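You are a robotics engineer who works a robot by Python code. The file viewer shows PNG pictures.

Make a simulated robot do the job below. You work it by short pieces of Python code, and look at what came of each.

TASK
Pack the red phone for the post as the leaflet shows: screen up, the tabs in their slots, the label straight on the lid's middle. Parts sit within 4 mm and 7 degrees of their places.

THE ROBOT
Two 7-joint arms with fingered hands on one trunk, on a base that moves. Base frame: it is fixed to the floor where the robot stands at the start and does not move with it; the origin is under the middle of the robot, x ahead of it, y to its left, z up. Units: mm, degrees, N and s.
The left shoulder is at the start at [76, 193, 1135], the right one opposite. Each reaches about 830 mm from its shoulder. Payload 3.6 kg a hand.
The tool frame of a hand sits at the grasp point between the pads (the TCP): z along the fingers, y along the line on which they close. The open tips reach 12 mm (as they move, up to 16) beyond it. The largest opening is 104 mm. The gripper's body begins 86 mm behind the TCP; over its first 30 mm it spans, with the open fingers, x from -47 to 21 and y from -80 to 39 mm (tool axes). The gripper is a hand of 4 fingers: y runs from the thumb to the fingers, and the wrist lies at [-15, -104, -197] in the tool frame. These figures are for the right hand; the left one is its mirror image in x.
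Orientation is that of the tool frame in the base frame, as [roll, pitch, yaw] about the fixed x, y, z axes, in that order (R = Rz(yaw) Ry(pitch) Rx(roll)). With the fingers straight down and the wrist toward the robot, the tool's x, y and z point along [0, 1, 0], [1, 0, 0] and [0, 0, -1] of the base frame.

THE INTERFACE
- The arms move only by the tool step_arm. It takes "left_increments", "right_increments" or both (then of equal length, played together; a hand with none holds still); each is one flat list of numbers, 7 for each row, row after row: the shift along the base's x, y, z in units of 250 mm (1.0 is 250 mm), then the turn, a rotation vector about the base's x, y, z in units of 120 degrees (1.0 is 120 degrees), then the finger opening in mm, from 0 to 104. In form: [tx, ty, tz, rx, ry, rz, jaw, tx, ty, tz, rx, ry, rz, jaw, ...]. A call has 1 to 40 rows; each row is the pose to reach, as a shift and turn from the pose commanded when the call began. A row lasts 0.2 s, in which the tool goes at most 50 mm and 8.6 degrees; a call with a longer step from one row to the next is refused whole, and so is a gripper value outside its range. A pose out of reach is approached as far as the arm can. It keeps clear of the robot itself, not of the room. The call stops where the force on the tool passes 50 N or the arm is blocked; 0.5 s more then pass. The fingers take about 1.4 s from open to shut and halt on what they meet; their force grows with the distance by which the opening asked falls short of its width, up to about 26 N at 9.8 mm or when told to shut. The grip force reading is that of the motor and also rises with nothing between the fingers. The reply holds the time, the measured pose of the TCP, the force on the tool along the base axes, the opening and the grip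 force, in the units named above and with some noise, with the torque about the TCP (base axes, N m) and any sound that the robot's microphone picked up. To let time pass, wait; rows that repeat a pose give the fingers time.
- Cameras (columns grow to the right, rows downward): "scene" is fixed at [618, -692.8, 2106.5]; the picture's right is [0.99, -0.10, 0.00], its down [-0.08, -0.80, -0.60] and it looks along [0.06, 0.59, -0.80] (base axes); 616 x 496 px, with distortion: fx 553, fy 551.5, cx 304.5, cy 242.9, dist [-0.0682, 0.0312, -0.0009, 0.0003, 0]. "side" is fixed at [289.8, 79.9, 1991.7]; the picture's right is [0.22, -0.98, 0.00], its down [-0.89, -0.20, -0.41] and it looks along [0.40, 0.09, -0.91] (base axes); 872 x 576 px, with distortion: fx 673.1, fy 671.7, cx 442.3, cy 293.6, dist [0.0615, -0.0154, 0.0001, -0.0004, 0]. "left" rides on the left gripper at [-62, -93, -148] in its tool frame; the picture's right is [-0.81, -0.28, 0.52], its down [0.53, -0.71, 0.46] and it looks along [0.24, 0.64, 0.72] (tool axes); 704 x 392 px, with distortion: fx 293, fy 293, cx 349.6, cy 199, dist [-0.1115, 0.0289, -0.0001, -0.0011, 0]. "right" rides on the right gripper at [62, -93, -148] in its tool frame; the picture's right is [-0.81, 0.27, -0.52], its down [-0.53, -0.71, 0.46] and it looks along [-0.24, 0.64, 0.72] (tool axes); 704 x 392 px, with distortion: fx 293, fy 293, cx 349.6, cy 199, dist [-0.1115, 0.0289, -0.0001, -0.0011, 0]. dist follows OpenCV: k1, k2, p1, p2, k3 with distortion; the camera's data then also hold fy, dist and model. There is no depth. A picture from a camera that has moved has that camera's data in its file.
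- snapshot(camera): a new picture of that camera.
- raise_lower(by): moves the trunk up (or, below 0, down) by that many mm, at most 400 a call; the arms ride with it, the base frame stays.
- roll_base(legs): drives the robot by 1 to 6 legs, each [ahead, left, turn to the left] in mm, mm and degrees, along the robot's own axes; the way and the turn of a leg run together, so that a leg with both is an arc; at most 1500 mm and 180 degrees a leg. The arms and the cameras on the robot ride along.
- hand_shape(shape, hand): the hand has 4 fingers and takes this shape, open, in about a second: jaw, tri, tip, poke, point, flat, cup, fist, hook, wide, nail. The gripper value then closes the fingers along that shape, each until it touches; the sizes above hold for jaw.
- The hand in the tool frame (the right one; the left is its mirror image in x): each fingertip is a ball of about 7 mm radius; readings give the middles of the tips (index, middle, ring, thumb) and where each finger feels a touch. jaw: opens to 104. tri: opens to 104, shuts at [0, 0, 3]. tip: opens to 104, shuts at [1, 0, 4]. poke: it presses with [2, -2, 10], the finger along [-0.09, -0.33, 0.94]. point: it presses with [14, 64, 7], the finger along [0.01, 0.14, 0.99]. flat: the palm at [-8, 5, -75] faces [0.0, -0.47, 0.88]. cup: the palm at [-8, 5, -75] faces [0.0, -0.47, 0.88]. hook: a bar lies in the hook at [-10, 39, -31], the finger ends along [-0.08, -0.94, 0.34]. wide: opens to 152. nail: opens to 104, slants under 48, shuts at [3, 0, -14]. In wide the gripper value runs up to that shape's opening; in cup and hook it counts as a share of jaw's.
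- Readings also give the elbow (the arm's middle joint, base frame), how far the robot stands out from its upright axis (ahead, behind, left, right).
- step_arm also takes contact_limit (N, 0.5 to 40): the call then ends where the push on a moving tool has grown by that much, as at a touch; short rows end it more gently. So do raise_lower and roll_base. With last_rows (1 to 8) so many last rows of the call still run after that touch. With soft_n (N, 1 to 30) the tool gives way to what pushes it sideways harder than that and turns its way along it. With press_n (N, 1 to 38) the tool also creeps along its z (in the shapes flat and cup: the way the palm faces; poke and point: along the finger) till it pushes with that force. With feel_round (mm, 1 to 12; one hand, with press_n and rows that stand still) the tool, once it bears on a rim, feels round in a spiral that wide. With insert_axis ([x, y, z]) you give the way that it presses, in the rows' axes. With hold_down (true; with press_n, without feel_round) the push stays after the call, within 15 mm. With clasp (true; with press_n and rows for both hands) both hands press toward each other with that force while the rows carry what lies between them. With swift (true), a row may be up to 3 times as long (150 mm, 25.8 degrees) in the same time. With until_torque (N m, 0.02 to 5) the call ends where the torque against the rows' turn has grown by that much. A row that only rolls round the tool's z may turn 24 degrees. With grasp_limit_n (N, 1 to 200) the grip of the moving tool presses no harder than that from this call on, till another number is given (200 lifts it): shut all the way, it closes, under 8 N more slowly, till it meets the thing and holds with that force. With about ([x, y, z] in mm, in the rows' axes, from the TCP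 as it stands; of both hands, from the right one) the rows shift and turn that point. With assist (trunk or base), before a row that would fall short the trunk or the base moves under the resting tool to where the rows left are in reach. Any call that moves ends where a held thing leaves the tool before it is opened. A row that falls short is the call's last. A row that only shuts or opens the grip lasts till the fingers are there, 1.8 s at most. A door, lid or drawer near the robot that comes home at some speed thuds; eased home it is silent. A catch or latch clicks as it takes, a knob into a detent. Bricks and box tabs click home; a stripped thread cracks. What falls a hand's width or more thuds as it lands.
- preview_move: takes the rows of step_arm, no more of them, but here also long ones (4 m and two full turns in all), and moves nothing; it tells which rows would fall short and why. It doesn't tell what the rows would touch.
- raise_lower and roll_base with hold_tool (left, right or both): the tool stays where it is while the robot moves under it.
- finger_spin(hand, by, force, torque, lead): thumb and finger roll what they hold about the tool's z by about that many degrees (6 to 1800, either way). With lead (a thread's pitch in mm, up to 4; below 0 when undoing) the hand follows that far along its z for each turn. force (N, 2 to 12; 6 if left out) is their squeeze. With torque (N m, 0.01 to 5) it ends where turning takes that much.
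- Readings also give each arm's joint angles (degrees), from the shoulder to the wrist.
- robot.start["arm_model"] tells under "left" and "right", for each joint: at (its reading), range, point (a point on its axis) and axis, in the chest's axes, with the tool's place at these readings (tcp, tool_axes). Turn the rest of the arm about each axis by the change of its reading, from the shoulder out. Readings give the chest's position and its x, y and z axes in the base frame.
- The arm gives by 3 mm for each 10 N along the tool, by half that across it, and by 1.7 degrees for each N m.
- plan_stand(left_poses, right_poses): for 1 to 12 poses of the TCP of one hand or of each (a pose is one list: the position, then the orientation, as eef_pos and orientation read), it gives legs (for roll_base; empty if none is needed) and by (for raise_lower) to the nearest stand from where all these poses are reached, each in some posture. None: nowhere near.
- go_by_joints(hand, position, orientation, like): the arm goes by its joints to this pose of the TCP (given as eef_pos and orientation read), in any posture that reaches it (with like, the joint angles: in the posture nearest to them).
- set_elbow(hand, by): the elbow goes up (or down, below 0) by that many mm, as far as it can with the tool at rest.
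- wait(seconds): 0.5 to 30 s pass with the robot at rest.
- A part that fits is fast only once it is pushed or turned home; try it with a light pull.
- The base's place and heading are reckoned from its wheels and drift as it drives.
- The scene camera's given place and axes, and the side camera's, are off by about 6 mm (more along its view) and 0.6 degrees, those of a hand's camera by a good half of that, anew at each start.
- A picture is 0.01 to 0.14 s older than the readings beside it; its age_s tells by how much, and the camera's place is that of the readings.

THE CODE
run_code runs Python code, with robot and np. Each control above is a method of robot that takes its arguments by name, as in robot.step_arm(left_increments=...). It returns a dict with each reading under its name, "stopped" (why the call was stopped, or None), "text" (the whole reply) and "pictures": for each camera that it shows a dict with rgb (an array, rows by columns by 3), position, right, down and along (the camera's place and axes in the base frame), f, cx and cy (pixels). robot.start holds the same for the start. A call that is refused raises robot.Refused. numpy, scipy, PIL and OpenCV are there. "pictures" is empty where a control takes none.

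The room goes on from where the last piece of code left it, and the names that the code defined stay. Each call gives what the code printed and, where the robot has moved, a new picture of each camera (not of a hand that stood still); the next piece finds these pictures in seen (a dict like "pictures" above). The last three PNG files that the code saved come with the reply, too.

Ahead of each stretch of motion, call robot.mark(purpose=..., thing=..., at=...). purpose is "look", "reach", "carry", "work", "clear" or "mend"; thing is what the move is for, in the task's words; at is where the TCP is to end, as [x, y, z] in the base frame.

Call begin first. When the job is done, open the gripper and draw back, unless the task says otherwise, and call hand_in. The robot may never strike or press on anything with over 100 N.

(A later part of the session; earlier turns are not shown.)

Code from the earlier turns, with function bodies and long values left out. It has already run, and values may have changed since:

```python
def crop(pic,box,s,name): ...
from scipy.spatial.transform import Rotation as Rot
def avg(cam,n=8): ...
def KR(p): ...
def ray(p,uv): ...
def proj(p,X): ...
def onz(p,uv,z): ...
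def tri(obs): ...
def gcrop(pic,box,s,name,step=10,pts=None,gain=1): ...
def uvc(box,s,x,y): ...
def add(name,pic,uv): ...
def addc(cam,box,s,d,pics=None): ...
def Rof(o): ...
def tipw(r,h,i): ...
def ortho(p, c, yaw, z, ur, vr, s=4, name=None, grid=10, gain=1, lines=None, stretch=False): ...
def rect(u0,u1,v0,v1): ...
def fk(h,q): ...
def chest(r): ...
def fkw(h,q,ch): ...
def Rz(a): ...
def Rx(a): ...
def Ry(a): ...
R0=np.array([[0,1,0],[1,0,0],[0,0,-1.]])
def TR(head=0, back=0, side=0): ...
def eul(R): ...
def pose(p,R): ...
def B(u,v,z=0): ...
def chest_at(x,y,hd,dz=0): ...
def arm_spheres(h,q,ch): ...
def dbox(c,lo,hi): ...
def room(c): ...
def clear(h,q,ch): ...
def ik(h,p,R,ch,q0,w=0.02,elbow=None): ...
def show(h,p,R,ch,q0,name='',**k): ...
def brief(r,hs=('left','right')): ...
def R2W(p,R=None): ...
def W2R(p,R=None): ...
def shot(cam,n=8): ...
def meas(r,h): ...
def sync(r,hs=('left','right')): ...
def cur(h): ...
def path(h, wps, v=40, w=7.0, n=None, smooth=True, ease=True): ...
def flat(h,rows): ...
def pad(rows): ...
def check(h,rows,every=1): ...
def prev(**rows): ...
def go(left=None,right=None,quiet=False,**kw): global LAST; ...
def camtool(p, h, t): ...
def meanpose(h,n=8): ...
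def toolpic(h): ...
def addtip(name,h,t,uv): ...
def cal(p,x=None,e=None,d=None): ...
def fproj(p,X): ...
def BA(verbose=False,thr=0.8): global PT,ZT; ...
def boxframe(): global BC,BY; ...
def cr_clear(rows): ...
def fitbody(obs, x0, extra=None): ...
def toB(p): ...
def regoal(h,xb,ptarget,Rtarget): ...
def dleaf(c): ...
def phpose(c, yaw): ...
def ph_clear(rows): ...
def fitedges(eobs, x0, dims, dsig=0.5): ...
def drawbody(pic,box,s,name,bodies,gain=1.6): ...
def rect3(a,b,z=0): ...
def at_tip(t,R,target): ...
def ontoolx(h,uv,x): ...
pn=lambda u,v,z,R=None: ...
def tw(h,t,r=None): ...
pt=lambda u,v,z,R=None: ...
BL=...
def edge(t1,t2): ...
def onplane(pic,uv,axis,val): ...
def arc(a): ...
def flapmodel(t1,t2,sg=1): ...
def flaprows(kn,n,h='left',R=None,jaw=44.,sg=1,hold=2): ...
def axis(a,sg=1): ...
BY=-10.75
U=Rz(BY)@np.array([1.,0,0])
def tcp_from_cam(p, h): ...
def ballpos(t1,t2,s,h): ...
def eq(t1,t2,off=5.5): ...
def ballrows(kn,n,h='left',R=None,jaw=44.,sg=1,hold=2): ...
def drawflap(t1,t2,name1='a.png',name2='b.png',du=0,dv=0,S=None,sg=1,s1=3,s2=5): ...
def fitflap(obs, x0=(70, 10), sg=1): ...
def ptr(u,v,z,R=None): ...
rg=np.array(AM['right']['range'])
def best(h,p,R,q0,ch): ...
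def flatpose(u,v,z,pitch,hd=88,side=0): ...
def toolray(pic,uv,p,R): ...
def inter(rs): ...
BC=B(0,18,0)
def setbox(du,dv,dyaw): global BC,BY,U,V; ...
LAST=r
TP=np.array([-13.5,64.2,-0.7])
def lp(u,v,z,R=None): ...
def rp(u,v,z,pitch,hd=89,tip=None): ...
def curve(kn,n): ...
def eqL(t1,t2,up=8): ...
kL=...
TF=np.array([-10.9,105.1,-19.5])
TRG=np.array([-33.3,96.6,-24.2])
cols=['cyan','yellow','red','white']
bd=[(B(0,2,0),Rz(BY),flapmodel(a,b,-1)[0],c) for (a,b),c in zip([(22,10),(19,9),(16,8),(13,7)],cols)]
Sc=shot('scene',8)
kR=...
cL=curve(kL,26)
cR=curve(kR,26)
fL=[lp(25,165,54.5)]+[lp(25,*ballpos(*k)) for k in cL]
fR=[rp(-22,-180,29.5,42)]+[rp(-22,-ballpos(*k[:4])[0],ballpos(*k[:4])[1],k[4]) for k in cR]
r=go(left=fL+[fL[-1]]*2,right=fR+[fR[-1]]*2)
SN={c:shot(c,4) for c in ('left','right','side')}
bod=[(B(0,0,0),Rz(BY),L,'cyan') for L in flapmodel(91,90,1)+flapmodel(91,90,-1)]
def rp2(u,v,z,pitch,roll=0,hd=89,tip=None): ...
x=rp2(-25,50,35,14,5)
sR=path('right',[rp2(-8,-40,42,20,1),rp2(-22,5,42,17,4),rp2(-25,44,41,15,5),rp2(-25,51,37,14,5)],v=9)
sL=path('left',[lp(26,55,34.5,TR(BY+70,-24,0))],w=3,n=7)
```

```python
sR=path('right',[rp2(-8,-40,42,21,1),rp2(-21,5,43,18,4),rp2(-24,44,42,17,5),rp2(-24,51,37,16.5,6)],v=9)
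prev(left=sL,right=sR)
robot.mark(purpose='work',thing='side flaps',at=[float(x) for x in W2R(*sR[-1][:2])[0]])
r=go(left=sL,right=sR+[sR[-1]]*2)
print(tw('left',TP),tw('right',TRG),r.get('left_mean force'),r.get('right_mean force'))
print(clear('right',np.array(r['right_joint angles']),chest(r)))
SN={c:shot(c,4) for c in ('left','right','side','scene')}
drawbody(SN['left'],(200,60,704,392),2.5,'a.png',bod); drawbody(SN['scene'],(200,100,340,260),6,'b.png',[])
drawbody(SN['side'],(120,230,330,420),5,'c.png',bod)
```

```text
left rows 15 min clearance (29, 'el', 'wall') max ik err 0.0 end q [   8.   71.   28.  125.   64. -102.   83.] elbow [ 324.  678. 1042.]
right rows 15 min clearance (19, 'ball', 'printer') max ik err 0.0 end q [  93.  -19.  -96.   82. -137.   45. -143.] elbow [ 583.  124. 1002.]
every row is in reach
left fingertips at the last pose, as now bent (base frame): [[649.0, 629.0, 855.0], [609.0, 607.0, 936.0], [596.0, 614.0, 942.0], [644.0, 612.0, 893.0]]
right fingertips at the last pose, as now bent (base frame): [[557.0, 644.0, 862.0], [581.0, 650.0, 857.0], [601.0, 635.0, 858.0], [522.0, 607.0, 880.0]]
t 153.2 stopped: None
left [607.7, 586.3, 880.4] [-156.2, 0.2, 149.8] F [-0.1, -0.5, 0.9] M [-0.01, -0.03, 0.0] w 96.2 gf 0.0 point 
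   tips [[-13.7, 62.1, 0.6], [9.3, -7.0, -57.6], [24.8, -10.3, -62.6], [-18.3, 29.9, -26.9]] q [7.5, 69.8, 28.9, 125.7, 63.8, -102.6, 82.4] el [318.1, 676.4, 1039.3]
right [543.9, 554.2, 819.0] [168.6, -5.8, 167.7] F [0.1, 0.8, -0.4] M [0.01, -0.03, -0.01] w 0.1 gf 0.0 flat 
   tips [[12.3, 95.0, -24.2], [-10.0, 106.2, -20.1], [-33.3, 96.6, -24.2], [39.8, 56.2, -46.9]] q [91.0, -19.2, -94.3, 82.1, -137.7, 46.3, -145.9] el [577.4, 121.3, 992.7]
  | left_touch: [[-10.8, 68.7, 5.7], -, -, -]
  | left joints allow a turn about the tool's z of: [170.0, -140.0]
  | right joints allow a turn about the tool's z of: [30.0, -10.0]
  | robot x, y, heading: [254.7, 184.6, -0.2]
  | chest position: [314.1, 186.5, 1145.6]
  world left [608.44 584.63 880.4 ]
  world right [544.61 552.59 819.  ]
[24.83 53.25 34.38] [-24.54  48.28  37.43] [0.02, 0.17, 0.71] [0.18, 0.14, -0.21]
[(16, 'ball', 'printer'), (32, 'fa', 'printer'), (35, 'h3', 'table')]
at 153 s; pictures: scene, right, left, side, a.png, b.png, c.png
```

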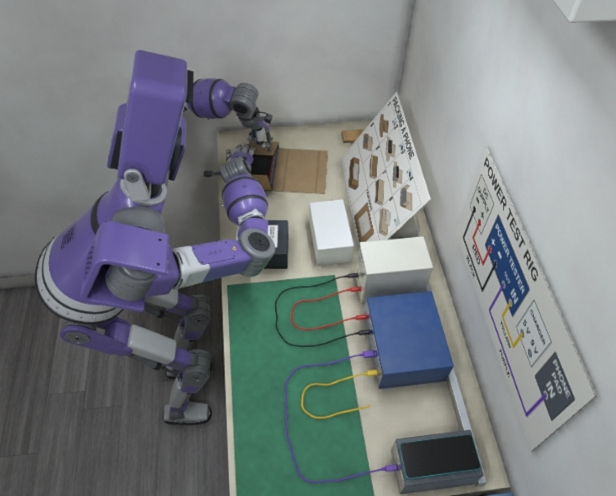

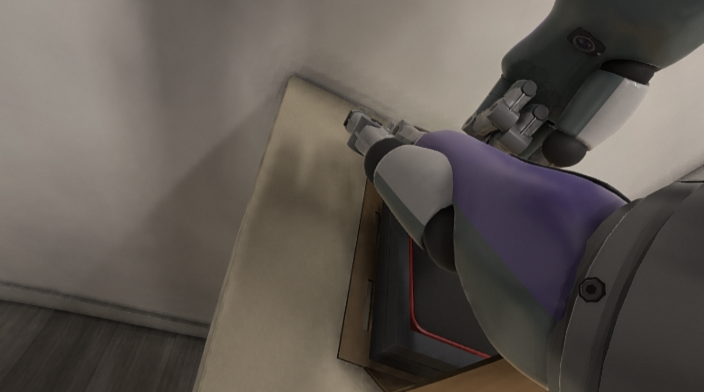

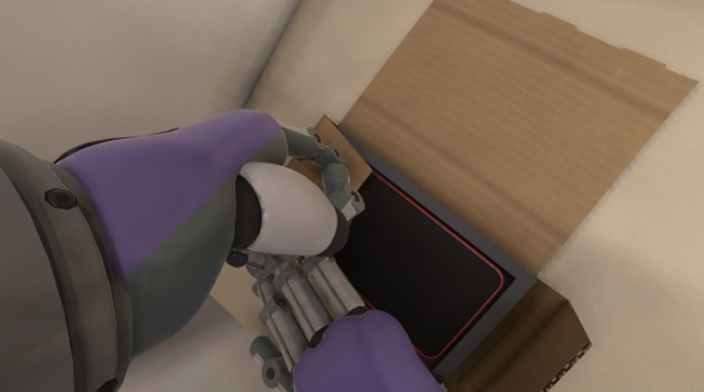

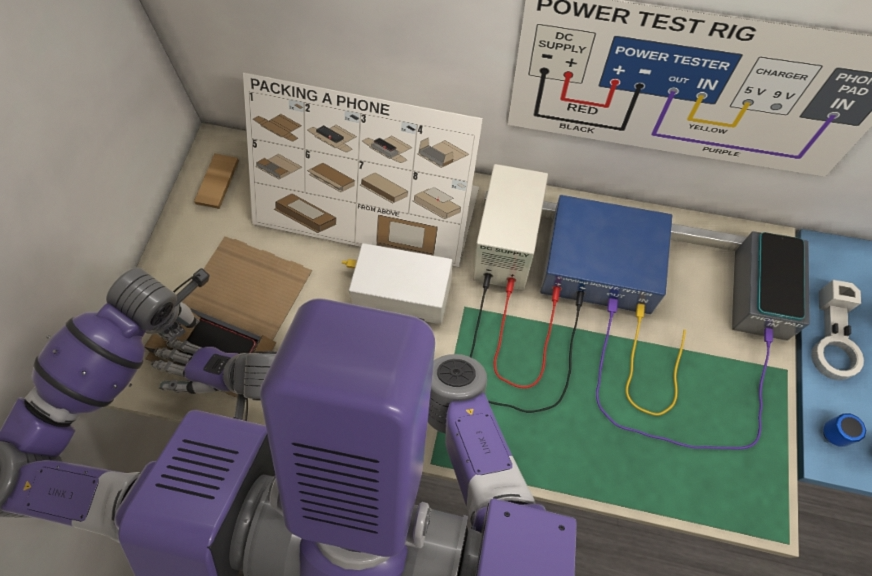

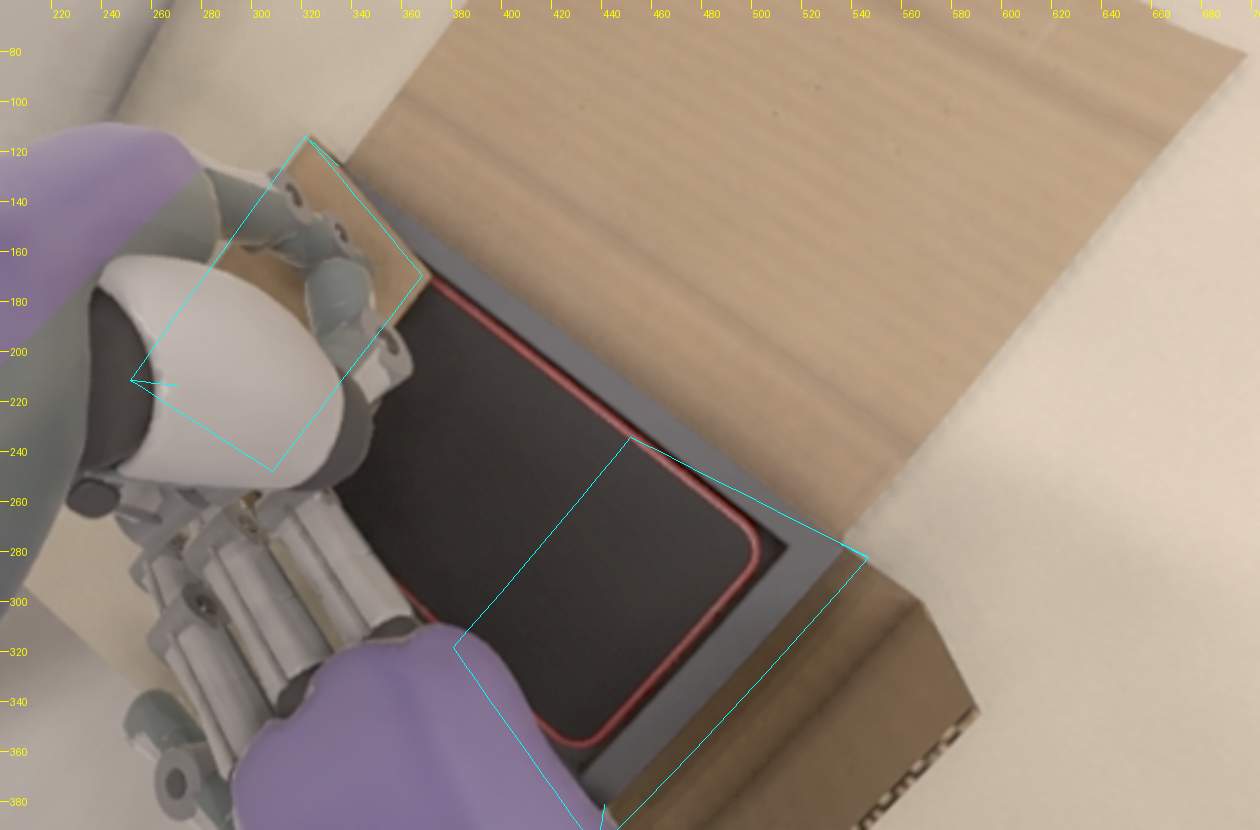

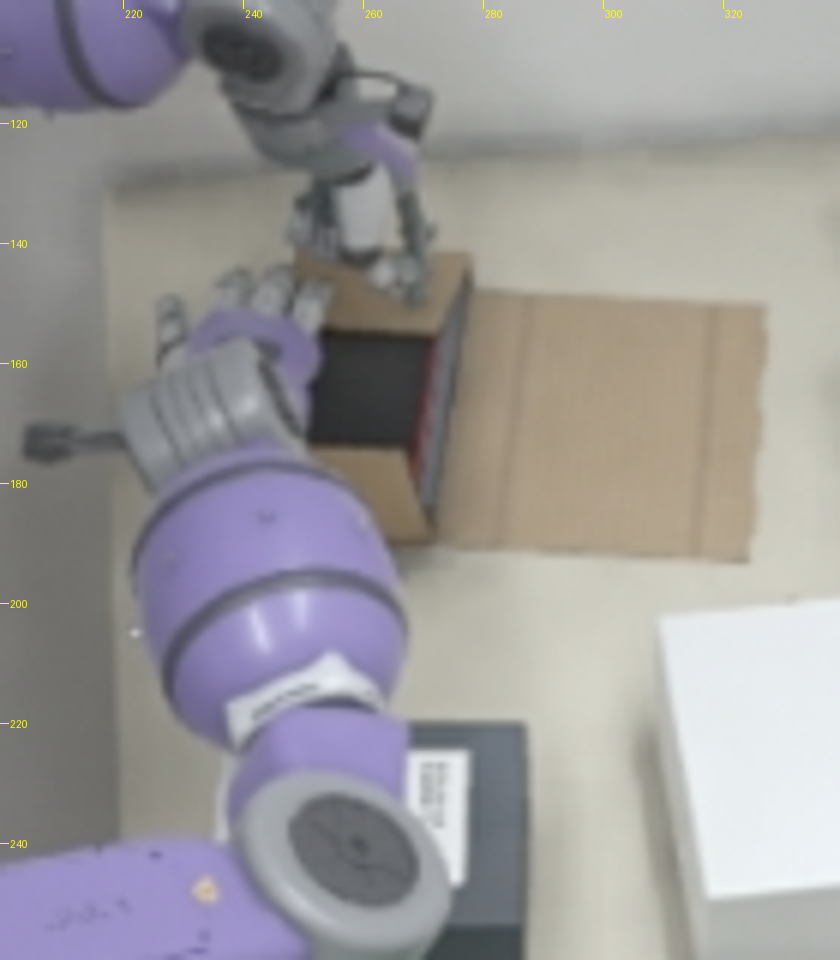

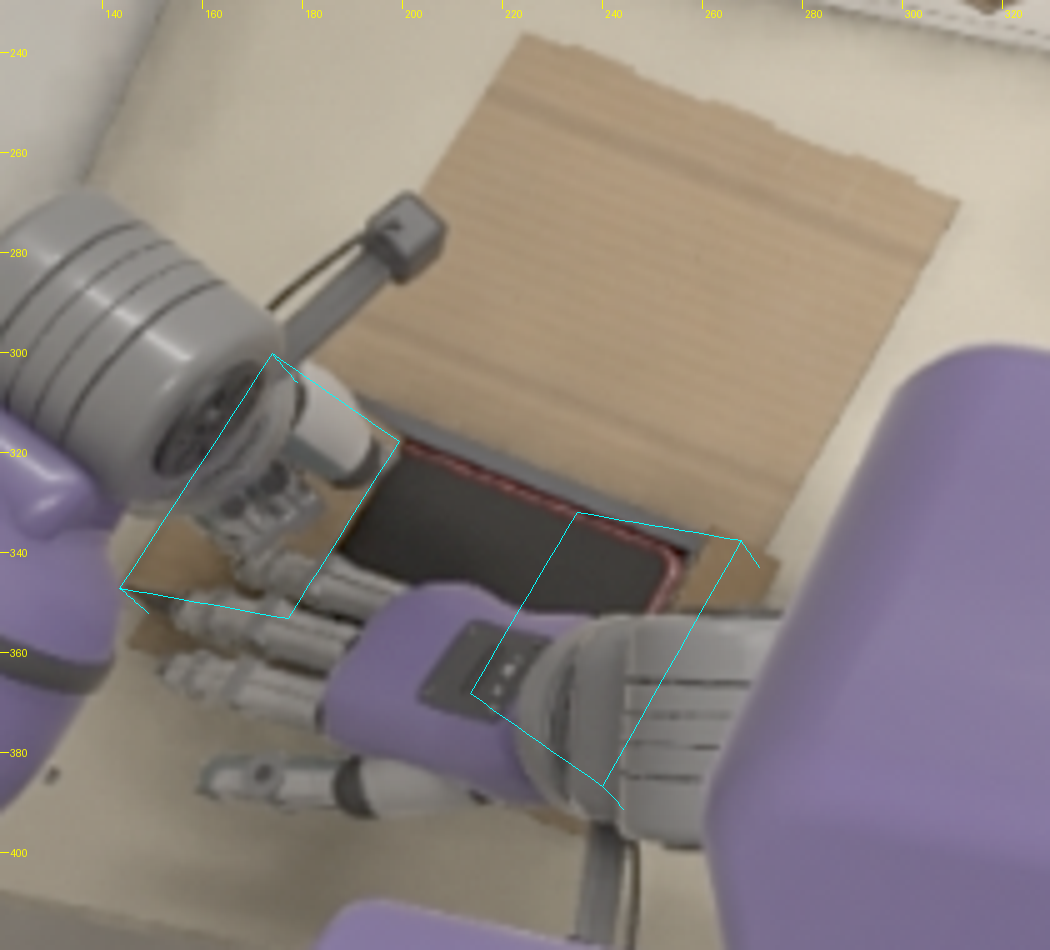

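```python
SN={c:shot(c,10) for c in ('left','scene')}
b1=(200,60,704,392)
xr,e=fitflap([(SN['left'],uvc(b1,2.5,920,600),'c',1),(SN['left'],uvc(b1,2.5,980,712),'e',1),(SN['scene'],uvc((200,100,340,260),6,405,447),'e',1)],x0=(45,45),sg=-1); print(xr,e,edge(*xr))
drawbody(SN['left'],(440,220,640,392),5,'a.png',[(B(0,0,0),Rz(BY),L,'cyan') for L in flapmodel(*xr,-1)],gain=2)
ortho(SN['left'],BC,BY,ZT,(-70,230),(-150,130),3,'b.png',lines=BL,gain=1.6);
ortho(SN['left'],BC,BY,ZT+24.2,(-70,70),(-120,110),5,'c.png',gain=1.6,lines=[[(47.5,93),(47.5,-93),(-47.5,-93),(-47.5,93),(47.5,93)]]);
```

```text
[55.3 38.1] [ 0.  -0.3 -1.1  1.3 -0.4  1.1] [108.81  82.09]
at 153 s; pictures: a.png, b.png, c.png
```

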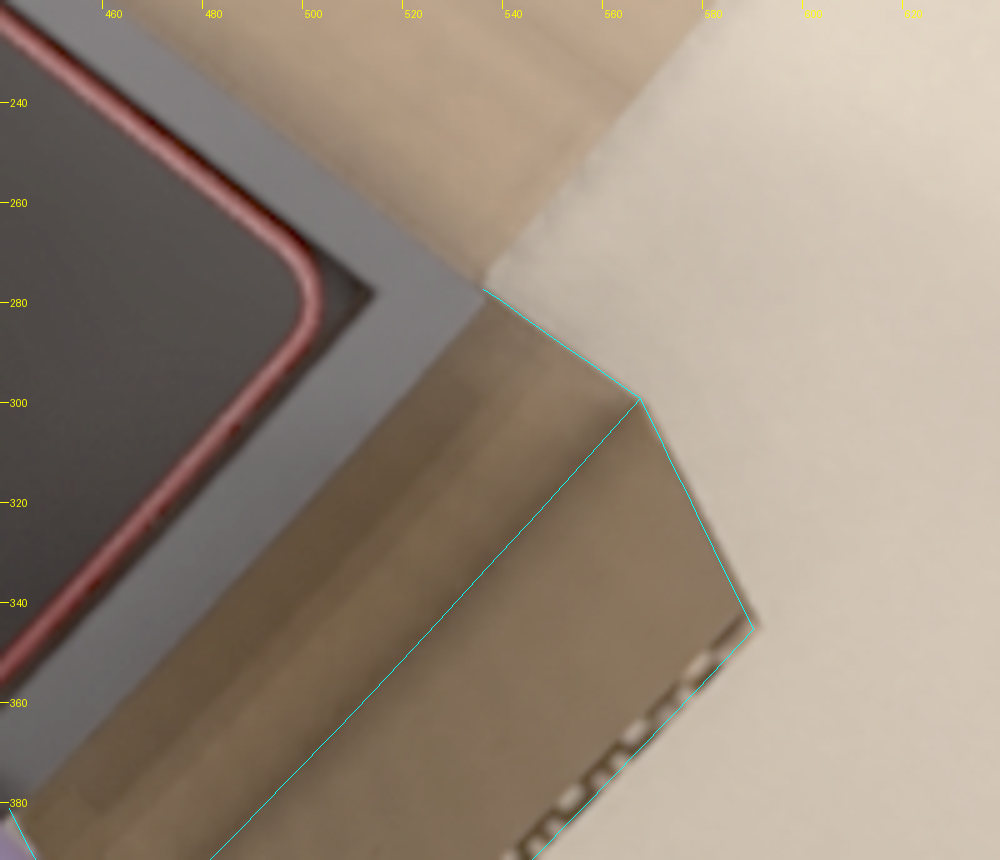

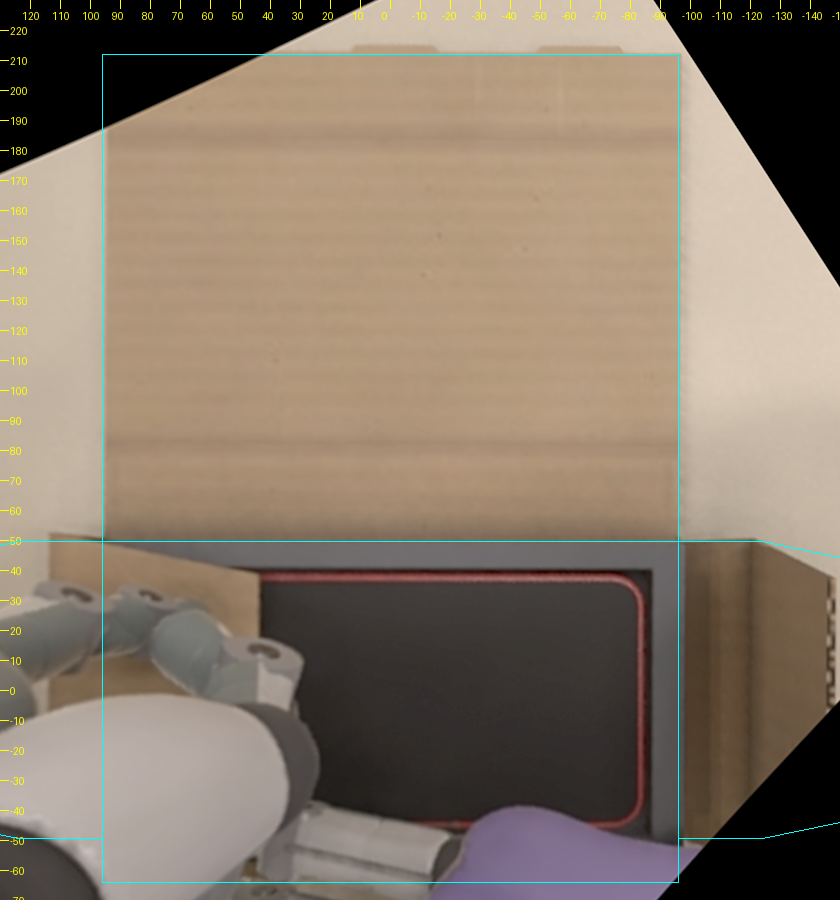

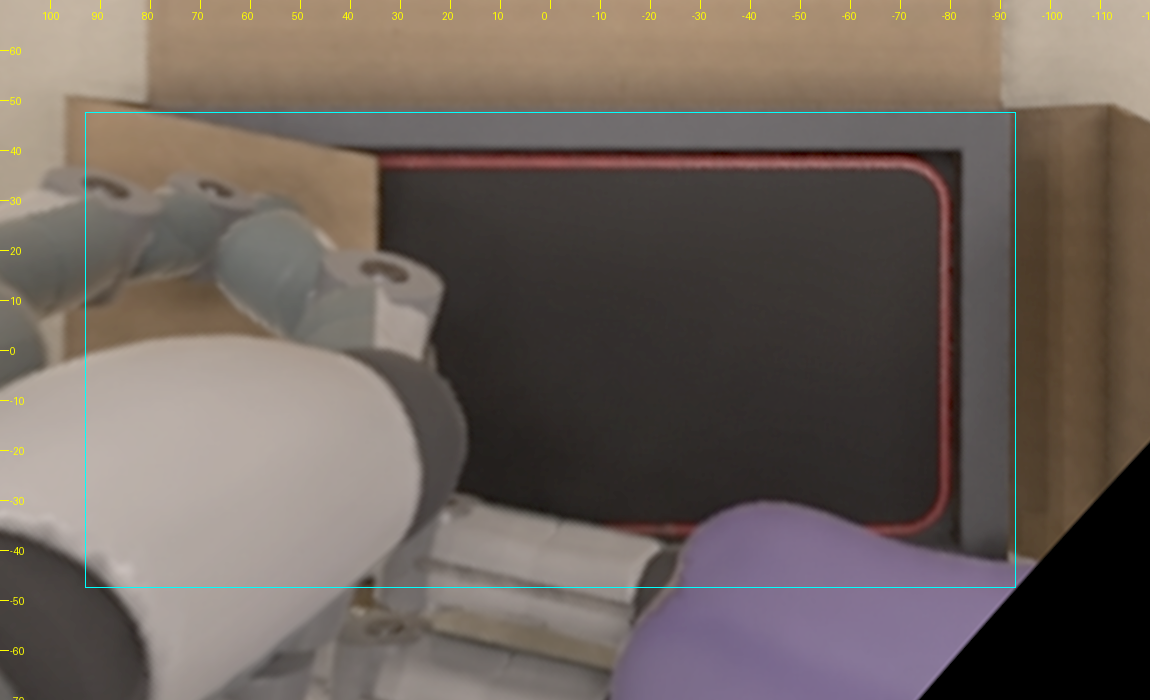

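```python
ch=chest(LAST)
q0=np.array([100,-10,-95,90,-150,65,-150.])
for c in [(610,490),(610,475),(610,460),(625,470)]:
  for by in (-10,-4,2):
    out=[]
    for sd in (-25,-32,-40):
        R=TR(by+90,0,sd); p=np.array([c[0],c[1],ZT+38])+Rz(by)@np.array([-34,-12,0.])
        q,e=best('right',p,R,q0,ch); m=np.minimum(q-rg[:,0],rg[:,1]-q)
        out.append((sd,round(e),int(m[1]),int(m[4]),int(m[6]),clear('right',q,ch)[0][:2]))
    print(c,by,out)
Sd=shot('side',8); gcrop(Sd,(320,235,400,300),10,'a.png')
gcrop(SN['scene'],(295,180,365,230),12,'b.png')
print([k for k in PT])
```

```text
(610, 490) -10 [(-25, 0, 2, 18, 30, (77, 'h3')), (-32, 0, 1, 8, 25, (66, 'ball')), (-40, 8, 1, 1, 21, (56, 'ball'))]
(610, 490) -4 [(-25, 0, 5, 19, 24, (77, 'h3')), (-32, 0, 2, 14, 28, (74, 'h3')), (-40, 0, 1, 5, 25, (64, 'ball'))]
(610, 490) 2 [(-25, 0, 7, 23, 21, (77, 'h3')), (-32, 0, 5, 15, 24, (74, 'h3')), (-40, 0, 2, 8, 28, (69, 'h3'))]
(610, 475) -10 [(-25, 0, 4, 18, 31, (77, 'h3')), (-32, 0, 1, 14, 35, (74, 'h3')), (-40, 0, 1, 1, 24, (59, 'ball'))]
(610, 475) -4 [(-25, 0, 7, 19, 25, (77, 'ball')), (-32, 0, 4, 14, 30, (74, 'h3')), (-40, 0, 1, 9, 34, (69, 'h3'))]
(610, 475) 2 [(-25, 0, 9, 22, 22, (77, 'h3')), (-32, 0, 8, 14, 24, (74, 'h3')), (-40, 0, 4, 8, 30, (69, 'h3'))]
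(610, 460) -10 [(-25, 0, 7, 18, 33, (77, 'h3')), (-32, 0, 3, 14, 37, (74, 'h3')), (-40, 0, 1, 7, 34, (69, 'h3'))]
(610, 460) -4 [(-25, 0, 10, 18, 26, (77, 'h3')), (-32, 0, 6, 14, 31, (74, 'h3')), (-40, 0, 2, 9, 36, (69, 'h3'))]
(610, 460) 2 [(-25, 0, 12, 21, 23, (77, 'h3')), (-32, 0, 10, 14, 25, (74, 'h3')), (-40, 0, 6, 7, 31, (69, 'h3'))]
(625, 470) -10 [(-25, 0, 6, 19, 30, (77, 'h3')), (-32, 0, 3, 15, 34, (74, 'h3')), (-40, 0, 1, 7, 32, (68, 'ball'))]
(625, 470) -4 [(-25, 0, 9, 20, 24, (77, 'h3')), (-32, 0, 6, 14, 29, (74, 'h3')), (-40, 0, 2, 9, 34, (69, 'h3'))]
(625, 470) 2 [(-25, 0, 11, 23, 22, (77, 'h3')), (-32, 0, 9, 15, 24, (74, 'h3')), (-40, 0, 6, 8, 29, (69, 'h3'))]
['white_nl', 'white_fl', 'white_fr', 'white_nr', 'lab_nl', 'lab_fl', 'lab_fr', 'lab_nr', 'box_fl', 'box_nl', 'flapL_n', 'flapL_f', 'inR', 'box_nr', 'flapR_n', 'mat_fl', 'mat_nl', 'inRn', 'flapR_f', 'inL', 'inLn', 'box_fr', 'mat_nr', 'tab_nr', 'dc_fl', 'dc_fr', 'dc_nl', 'dc_nr', 'bl_fl', 'bl_fr', 'bl_nl', 'bl_nr', 'bl_nlb', 'bl_nrb', 'yend', 'cr_nl', 'cr_nr', 'cr_fr', 'cr_fl', 'pk_fl', 'pk_fr', 'pk_nr', 'pad_nl', 'pad_fl', 'pad_nr', 'pad_fr', 'cr_nrb', 'leaf_bl', 'leaf_tr', 't1', 't2', 't3', 't4', 't5', 't6', 'cr_nlb', 'pk_nl', 'tab_nl', 'dot', 't7', 't8', 'c2_nr', 'p2_nr', 'p2_nl', 'c2_fr', 'p2_fr']
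at 153 s; pictures: a.png, b.png
```

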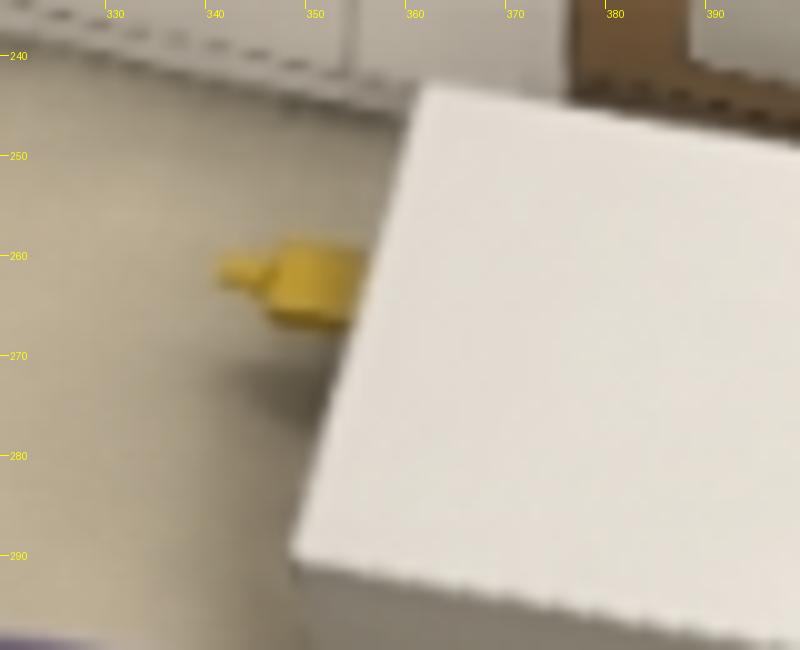

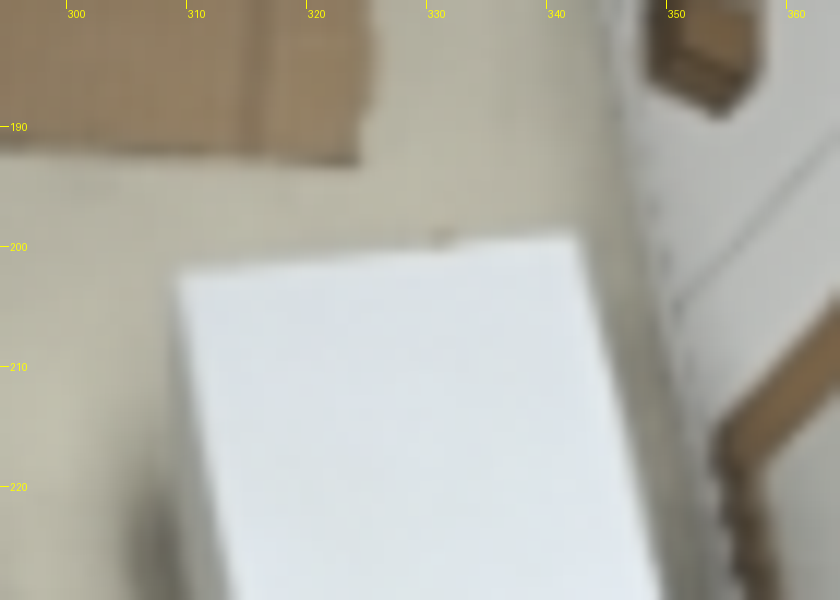

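```python
print(tri([(cal(Sd),uvc((320,235,400,300),10,220,270)),(cal(SN['scene']),uvc((295,180,365,230),12,441,238))]))
print({k:PT[k].round(0) for k in PT if k.startswith('white') or k.startswith('lab') or k=='yend'})
for c,by in [((606,482),-2),((606,482),-10),((606,490),-10)]:
    print(c,by,[(np.array([*c,0])+Rz(by)@np.array([u,v,0.]))[:2].round(0) for u,v in [(212,-96),(140,-96),(-64,-96),(-64,96),(212,96),(37,-112),(-49,-112)]])
```

```text
(array([820. , 387.3, 861. ]), [array([-0., -0.]), array([-0.,  0.])])
{'white_nl': array([748., 348., 901.]), 'white_fl': array([846., 350., 902.]), 'white_fr': array([850., 183., 901.]), 'white_nr': array([753., 180., 900.]), 'lab_nl': array([538., 291., 894.]), 'lab_fl': array([652., 279., 896.]), 'lab_fr': array([643., 203., 895.]), 'lab_nr': array([529., 216., 894.]), 'yend': array([ 824., -250.,  859.])}
(606, 482) -2 [array([815., 379.]), array([743., 381.]), array([539., 388.]), array([545., 580.]), array([821., 571.]), array([639., 369.]), array([553., 372.])]
(606, 482) -10 [array([798., 351.]), array([727., 363.]), array([526., 399.]), array([560., 588.]), array([831., 540.]), array([623., 365.]), array([538., 380.])]
(606, 490) -10 [array([798., 359.]), array([727., 371.]), array([526., 407.]), array([560., 596.]), array([831., 548.]), array([623., 373.]), array([538., 388.])]
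at 153 s; pictures: none, as the robot has not moved
```

```python
setbox(0.3,-1,0)
sync(LAST,['right']); p0,R_0=cur('right')
robot.mark(purpose='mend',thing='box',at=[float(x) for x in W2R(p0,R_0)[0]])
r=go(right=[(p0,R_0,104.)]*7,press_n=6,insert_axis=[0,0,-1])
print(r['right_mean force'],[tw('right',t).round(1) for t in r['right_fingertips']],[None if t is None else tw('right',t).round(1) for t in r['right_touch']])
print(clear('right',np.array(r['right_joint angles']),chest(r)))
c0=BC.copy(); c1=np.array([600,490,ZT]); dY=12.
p0,R_0=cur('right')
def dragrow(t):
    Z=Rz(dY*t); return (c0+(c1-c0)*t+Z@(p0-c0),Z@R_0,104.)
sp=np.r_[.3,.7,np.ones(9),.7,.3]; dR=[dragrow(t) for t in np.cumsum(sp)/sp.sum()]
Rn=TR(BY+dY-5,-8,0); tgt=c1+Rz(BY+dY)@np.array([35,80,0.])
pl,Rl=cur('left')
dL=path('left',[(pl+[0,0,22],Rl,104),(at_tip(TP,TR(BY+40,-16,0),(tgt+B(26,55,0))/2+[0,0,78]),TR(BY+40,-16,0),104),(at_tip(TP,Rn,tgt+[0,0,62]),Rn,104)],v=14,w=6,n=len(dR)+2)
dR=[(p0,R_0,104.)]*2+dR
prev(left=dL,right=dR)
for a,b in zip(dL,dR): print((a[0]+a[1]@TP).round(0),(a[0]+a[1]@np.array([28,4,-22])).round(0),'cam',(a[0]+a[1]@np.array([-65,-101,-157])).round(0),'| ring',(b[0]+b[1]@TRG).round(0))
```

```text
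[616.38 579.57 820.8 ] -9.95
t 155.1 stopped: None
right [543.9, 556.4, 810.3] [167.8, -5.7, 167.6] F [0.2, -2.3, 7.2] M [0.27, -0.23, 0.05] w 0.1 gf 0.0 flat 
   tips [[12.3, 95.0, -24.2], [-11.3, 107.5, -20.6], [-31.7, 99.3, -25.3], [39.8, 56.2, -46.9]] q [90.0, -18.9, -95.0, 81.6, -139.2, 44.9, -145.6] el [576.4, 121.0, 989.7]
  | left_touch: [[-10.3, 69.3, 5.1], -, -, -]
  | right_touch: [-, [-11.5, 104.7, -14.0], [-33.3, 98.1, -20.2], -]
  | right joints allow a turn about the tool's z of: [30.0, -10.0]
  | robot x, y, heading: [254.7, 184.6, -0.2]
  | chest position: [314.5, 185.3, 1145.4]
  world right [544.61 554.79 810.3 ]
[0.11, -0.82, 2.89] [array([-70.5,  51.2,  34.2]), array([-46.5,  63.1,  31. ]), array([-26.4,  53.2,  31.8]), array([-98.3,   9.6,  50.9])] [None, array([-47.1,  61.8,  24. ]), array([-25.3,  53.1,  26.5]), None]
[(7, 'ball', 'printer'), (25, 'fa', 'printer'), (27, 'h3', 'table')]
left rows 15 min clearance (29, 'el', 'wall') max ik err 0.0 end q [ -5.  48.  54. 135.  68. -90.   7.] elbow [236. 626. 971.]
right rows 15 min clearance (7, 'ball', 'printer') max ik err 0.0 end q [  96.   -0.  -98.  102. -128.   40. -157.] elbow [ 612.   22. 1001.]
every row is in reach
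left fingertips at the last pose, as now bent (base frame): [[630.0, 572.0, 882.0], [570.0, 599.0, 949.0], [568.0, 614.0, 955.0], [601.0, 570.0, 914.0]]
right fingertips at the last pose, as now bent (base frame): [[528.0, 540.0, 852.0], [549.0, 551.0, 848.0], [572.0, 543.0, 849.0], [501.0, 497.0, 869.0]]
[651. 630. 863.] [592. 611. 907.] cam [ 652.  529. 1073.] | ring [600. 634. 851.]
[650. 630. 872.] [591. 611. 916.] cam [ 651.  529. 1082.] | ring [600. 634. 851.]
[651. 627. 879.] [590. 611. 922.] cam [ 642.  523. 1088.] | ring [600. 631. 851.]
[650. 623. 884.] [587. 611. 925.] cam [ 629.  517. 1090.] | ring [598. 625. 851.]
[649. 618. 887.] [584. 611. 928.] cam [ 614.  511. 1092.] | ring [595. 617. 851.]
[647. 612. 891.] [582. 611. 930.] cam [ 600.  505. 1093.] | ring [593. 608. 851.]
[645. 607. 895.] [579. 611. 933.] cam [ 585.  501. 1094.] | ring [590. 600. 851.]
[643. 601. 897.] [577. 611. 934.] cam [ 570.  498. 1093.] | ring [588. 591. 851.]
[642. 596. 896.] [576. 611. 932.] cam [ 556.  499. 1090.] | ring [585. 583. 851.]
[641. 592. 894.] [577. 613. 929.] cam [ 543.  502. 1085.] | ring [583. 574. 851.]
[640. 587. 892.] [577. 614. 925.] cam [ 530.  506. 1080.] | ring [581. 566. 851.]
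[639. 583. 889.] [577. 614. 921.] cam [ 517.  511. 1075.] | ring [578. 557. 851.]
[636. 578. 887.] [577. 615. 918.] cam [ 505.  517. 1069.] | ring [576. 548. 851.]
[634. 573. 885.] [578. 615. 915.] cam [ 494.  523. 1064.] | ring [574. 542. 851.]
[632. 571. 883.] [578. 616. 912.] cam [ 488.  527. 1061.] | ring [573. 540. 851.]
at 155 s; pictures: scene, right, left, side
```

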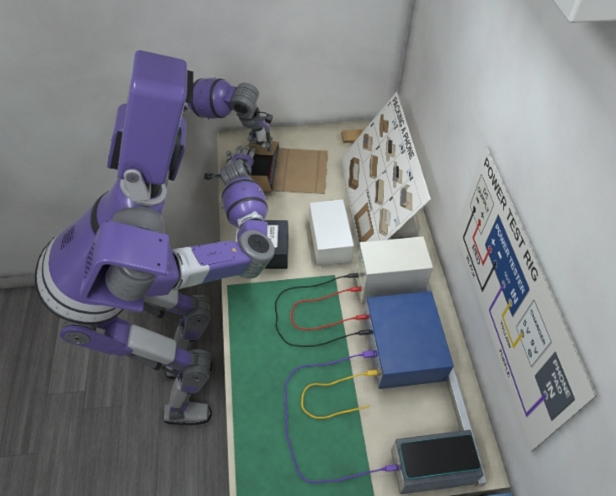

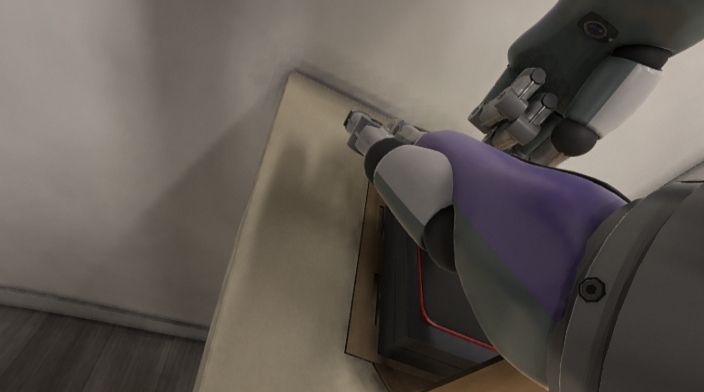

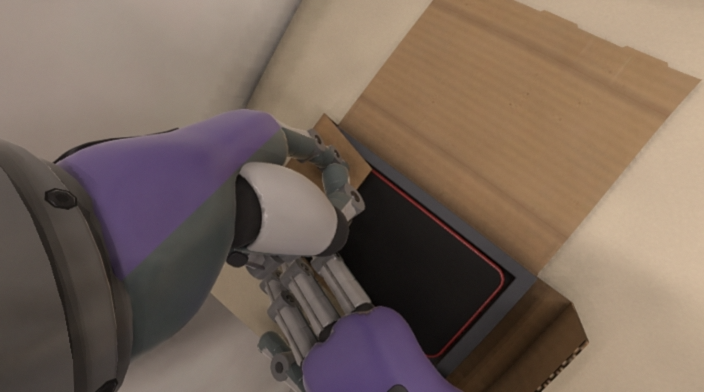

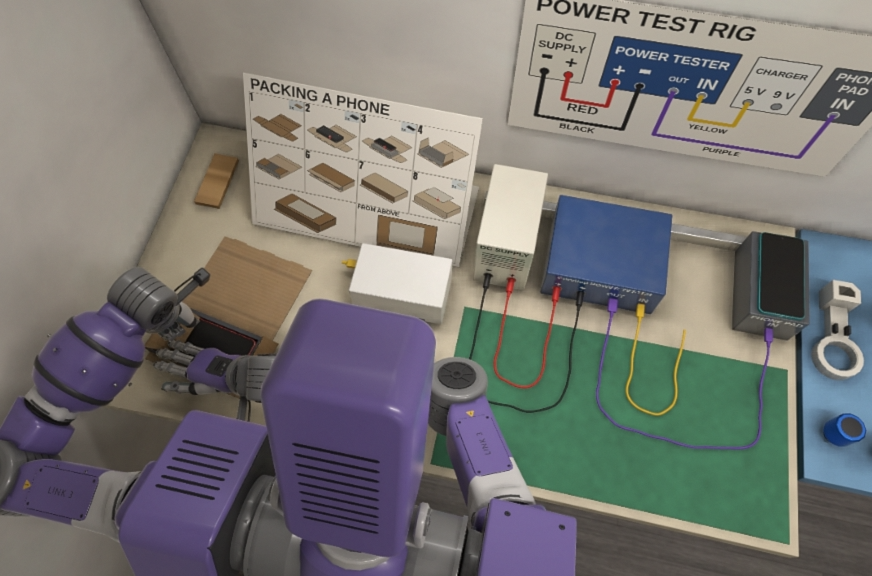

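```python
tipc=p0+R_0@np.array([-22,102,-17.])
Rup=Rot.from_rotvec(-np.radians(2.5)*U).as_matrix()
print('wrist z',(p0+R_0@np.array([-15,-104,-197]))[2],(tipc+Rup@(p0+R_0@np.array([-15,-104,-197])-tipc))[2])
p1=tipc+Rup@(p0-tipc); R1=Rup@R_0
def dragrow(t):
    Z=Rz(dY*t); return (c0+(c1-c0)*t+Z@(p1-c0),Z@R1,104.)
Rh=Rot.from_rotvec(-np.radians(1.25)*U).as_matrix()
dR=[(tipc+Rh@(p0-tipc),Rh@R_0,104.),(p1,R1,104.)]+[dragrow(t) for t in np.cumsum(sp)/sp.sum()]
prev(left=dL,right=dR)
robot.mark(purpose='mend',thing='box',at=[float(x) for x in W2R(*dR[-1][:2])[0]])
r=go(left=dL,right=dR+[dR[-1]])
print(clear('right',np.array(r['right_joint angles']),chest(r)))
setbox(*(toB(c1)[:2]),dY)
SN={c:shot(c,6) for c in ('left','right','side')}
ortho(SN['left'],BC,BY,ZT,(-90,230),(-150,150),3,'a.png',lines=BL,gain=1.6);
ortho(SN['right'],BC,BY,ZT,(-90,100),(-150,150),4,'b.png',lines=BL,gain=1.6);
ortho(SN['side'],BC,BY,ZT,(-90,230),(-150,150),3,'c.png',lines=BL,gain=1.4);
```

```text
wrist z 978.5399690785928 988.8576206139765
left rows 15 min clearance (29, 'el', 'wall') max ik err 0.0 end q [ -5.  48.  54. 135.  68. -90.   7.] elbow [236. 626. 971.]
right rows 15 min clearance (12, 'ball', 'printer') max ik err 0.0 end q [  96.   -1.  -97.  102. -126.   43. -157.] elbow [ 613.   28. 1004.]
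every row is in reach
left fingertips at the last pose, as now bent (base frame): [[630.0, 572.0, 882.0], [570.0, 599.0, 949.0], [568.0, 614.0, 955.0], [601.0, 570.0, 914.0]]
right fingertips at the last pose, as now bent (base frame): [[528.0, 541.0, 852.0], [549.0, 551.0, 848.0], [572.0, 543.0, 849.0], [501.0, 498.0, 872.0]]
t 158.8 stopped: None
left [567.9, 590.1, 891.3] [-172.0, 0.0, 87.1] F [-0.3, -0.5, -0.1] M [0.02, 0.02, -0.01] w 0.1 gf 0.0 point 
   tips [[-13.0, 63.3, 0.0], [9.3, -7.0, -57.6], [24.8, -10.3, -62.6], [-18.3, 29.9, -26.9]] q [-7.2, 48.8, 54.2, 135.5, 67.9, -88.7, 7.1] el [231.3, 627.6, 976.9]
right [534.6, 451.6, 815.7] [170.1, -5.8, 179.5] F [1.0, 2.3, 5.6] M [0.37, -0.12, 0.02] w 0.1 gf 0.0 flat 
   tips [[12.3, 95.0, -24.2], [-10.6, 106.4, -19.7], [-32.7, 98.3, -24.0], [39.8, 56.2, -46.9]] q [96.2, -1.5, -96.6, 101.7, -125.2, 43.2, -158.0] el [609.9, 29.5, 1005.6]
  | right_touch: [-, [-12.2, 104.8, -14.0], [-33.2, 96.9, -19.0], -]
  | left joints allow a turn about the tool's z of: [200.0, -30.0]
  | right joints allow a turn about the tool's z of: [90.0, -10.0]
  | robot x, y, heading: [254.7, 184.6, -0.2]
  | chest position: [314.6, 185.8, 1145.5]
  world left [568.64 588.46 891.3 ]
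  world right [535.22 449.99 815.7 ]
[(20, 'ball', 'printer'), (27, 'h1', 'printer'), (33, 'h3', 'table')]
[600.  490.  820.8] 2.0500000000000007
at 159 s; pictures: scene, right, left, side, a.png, b.png, c.png
```

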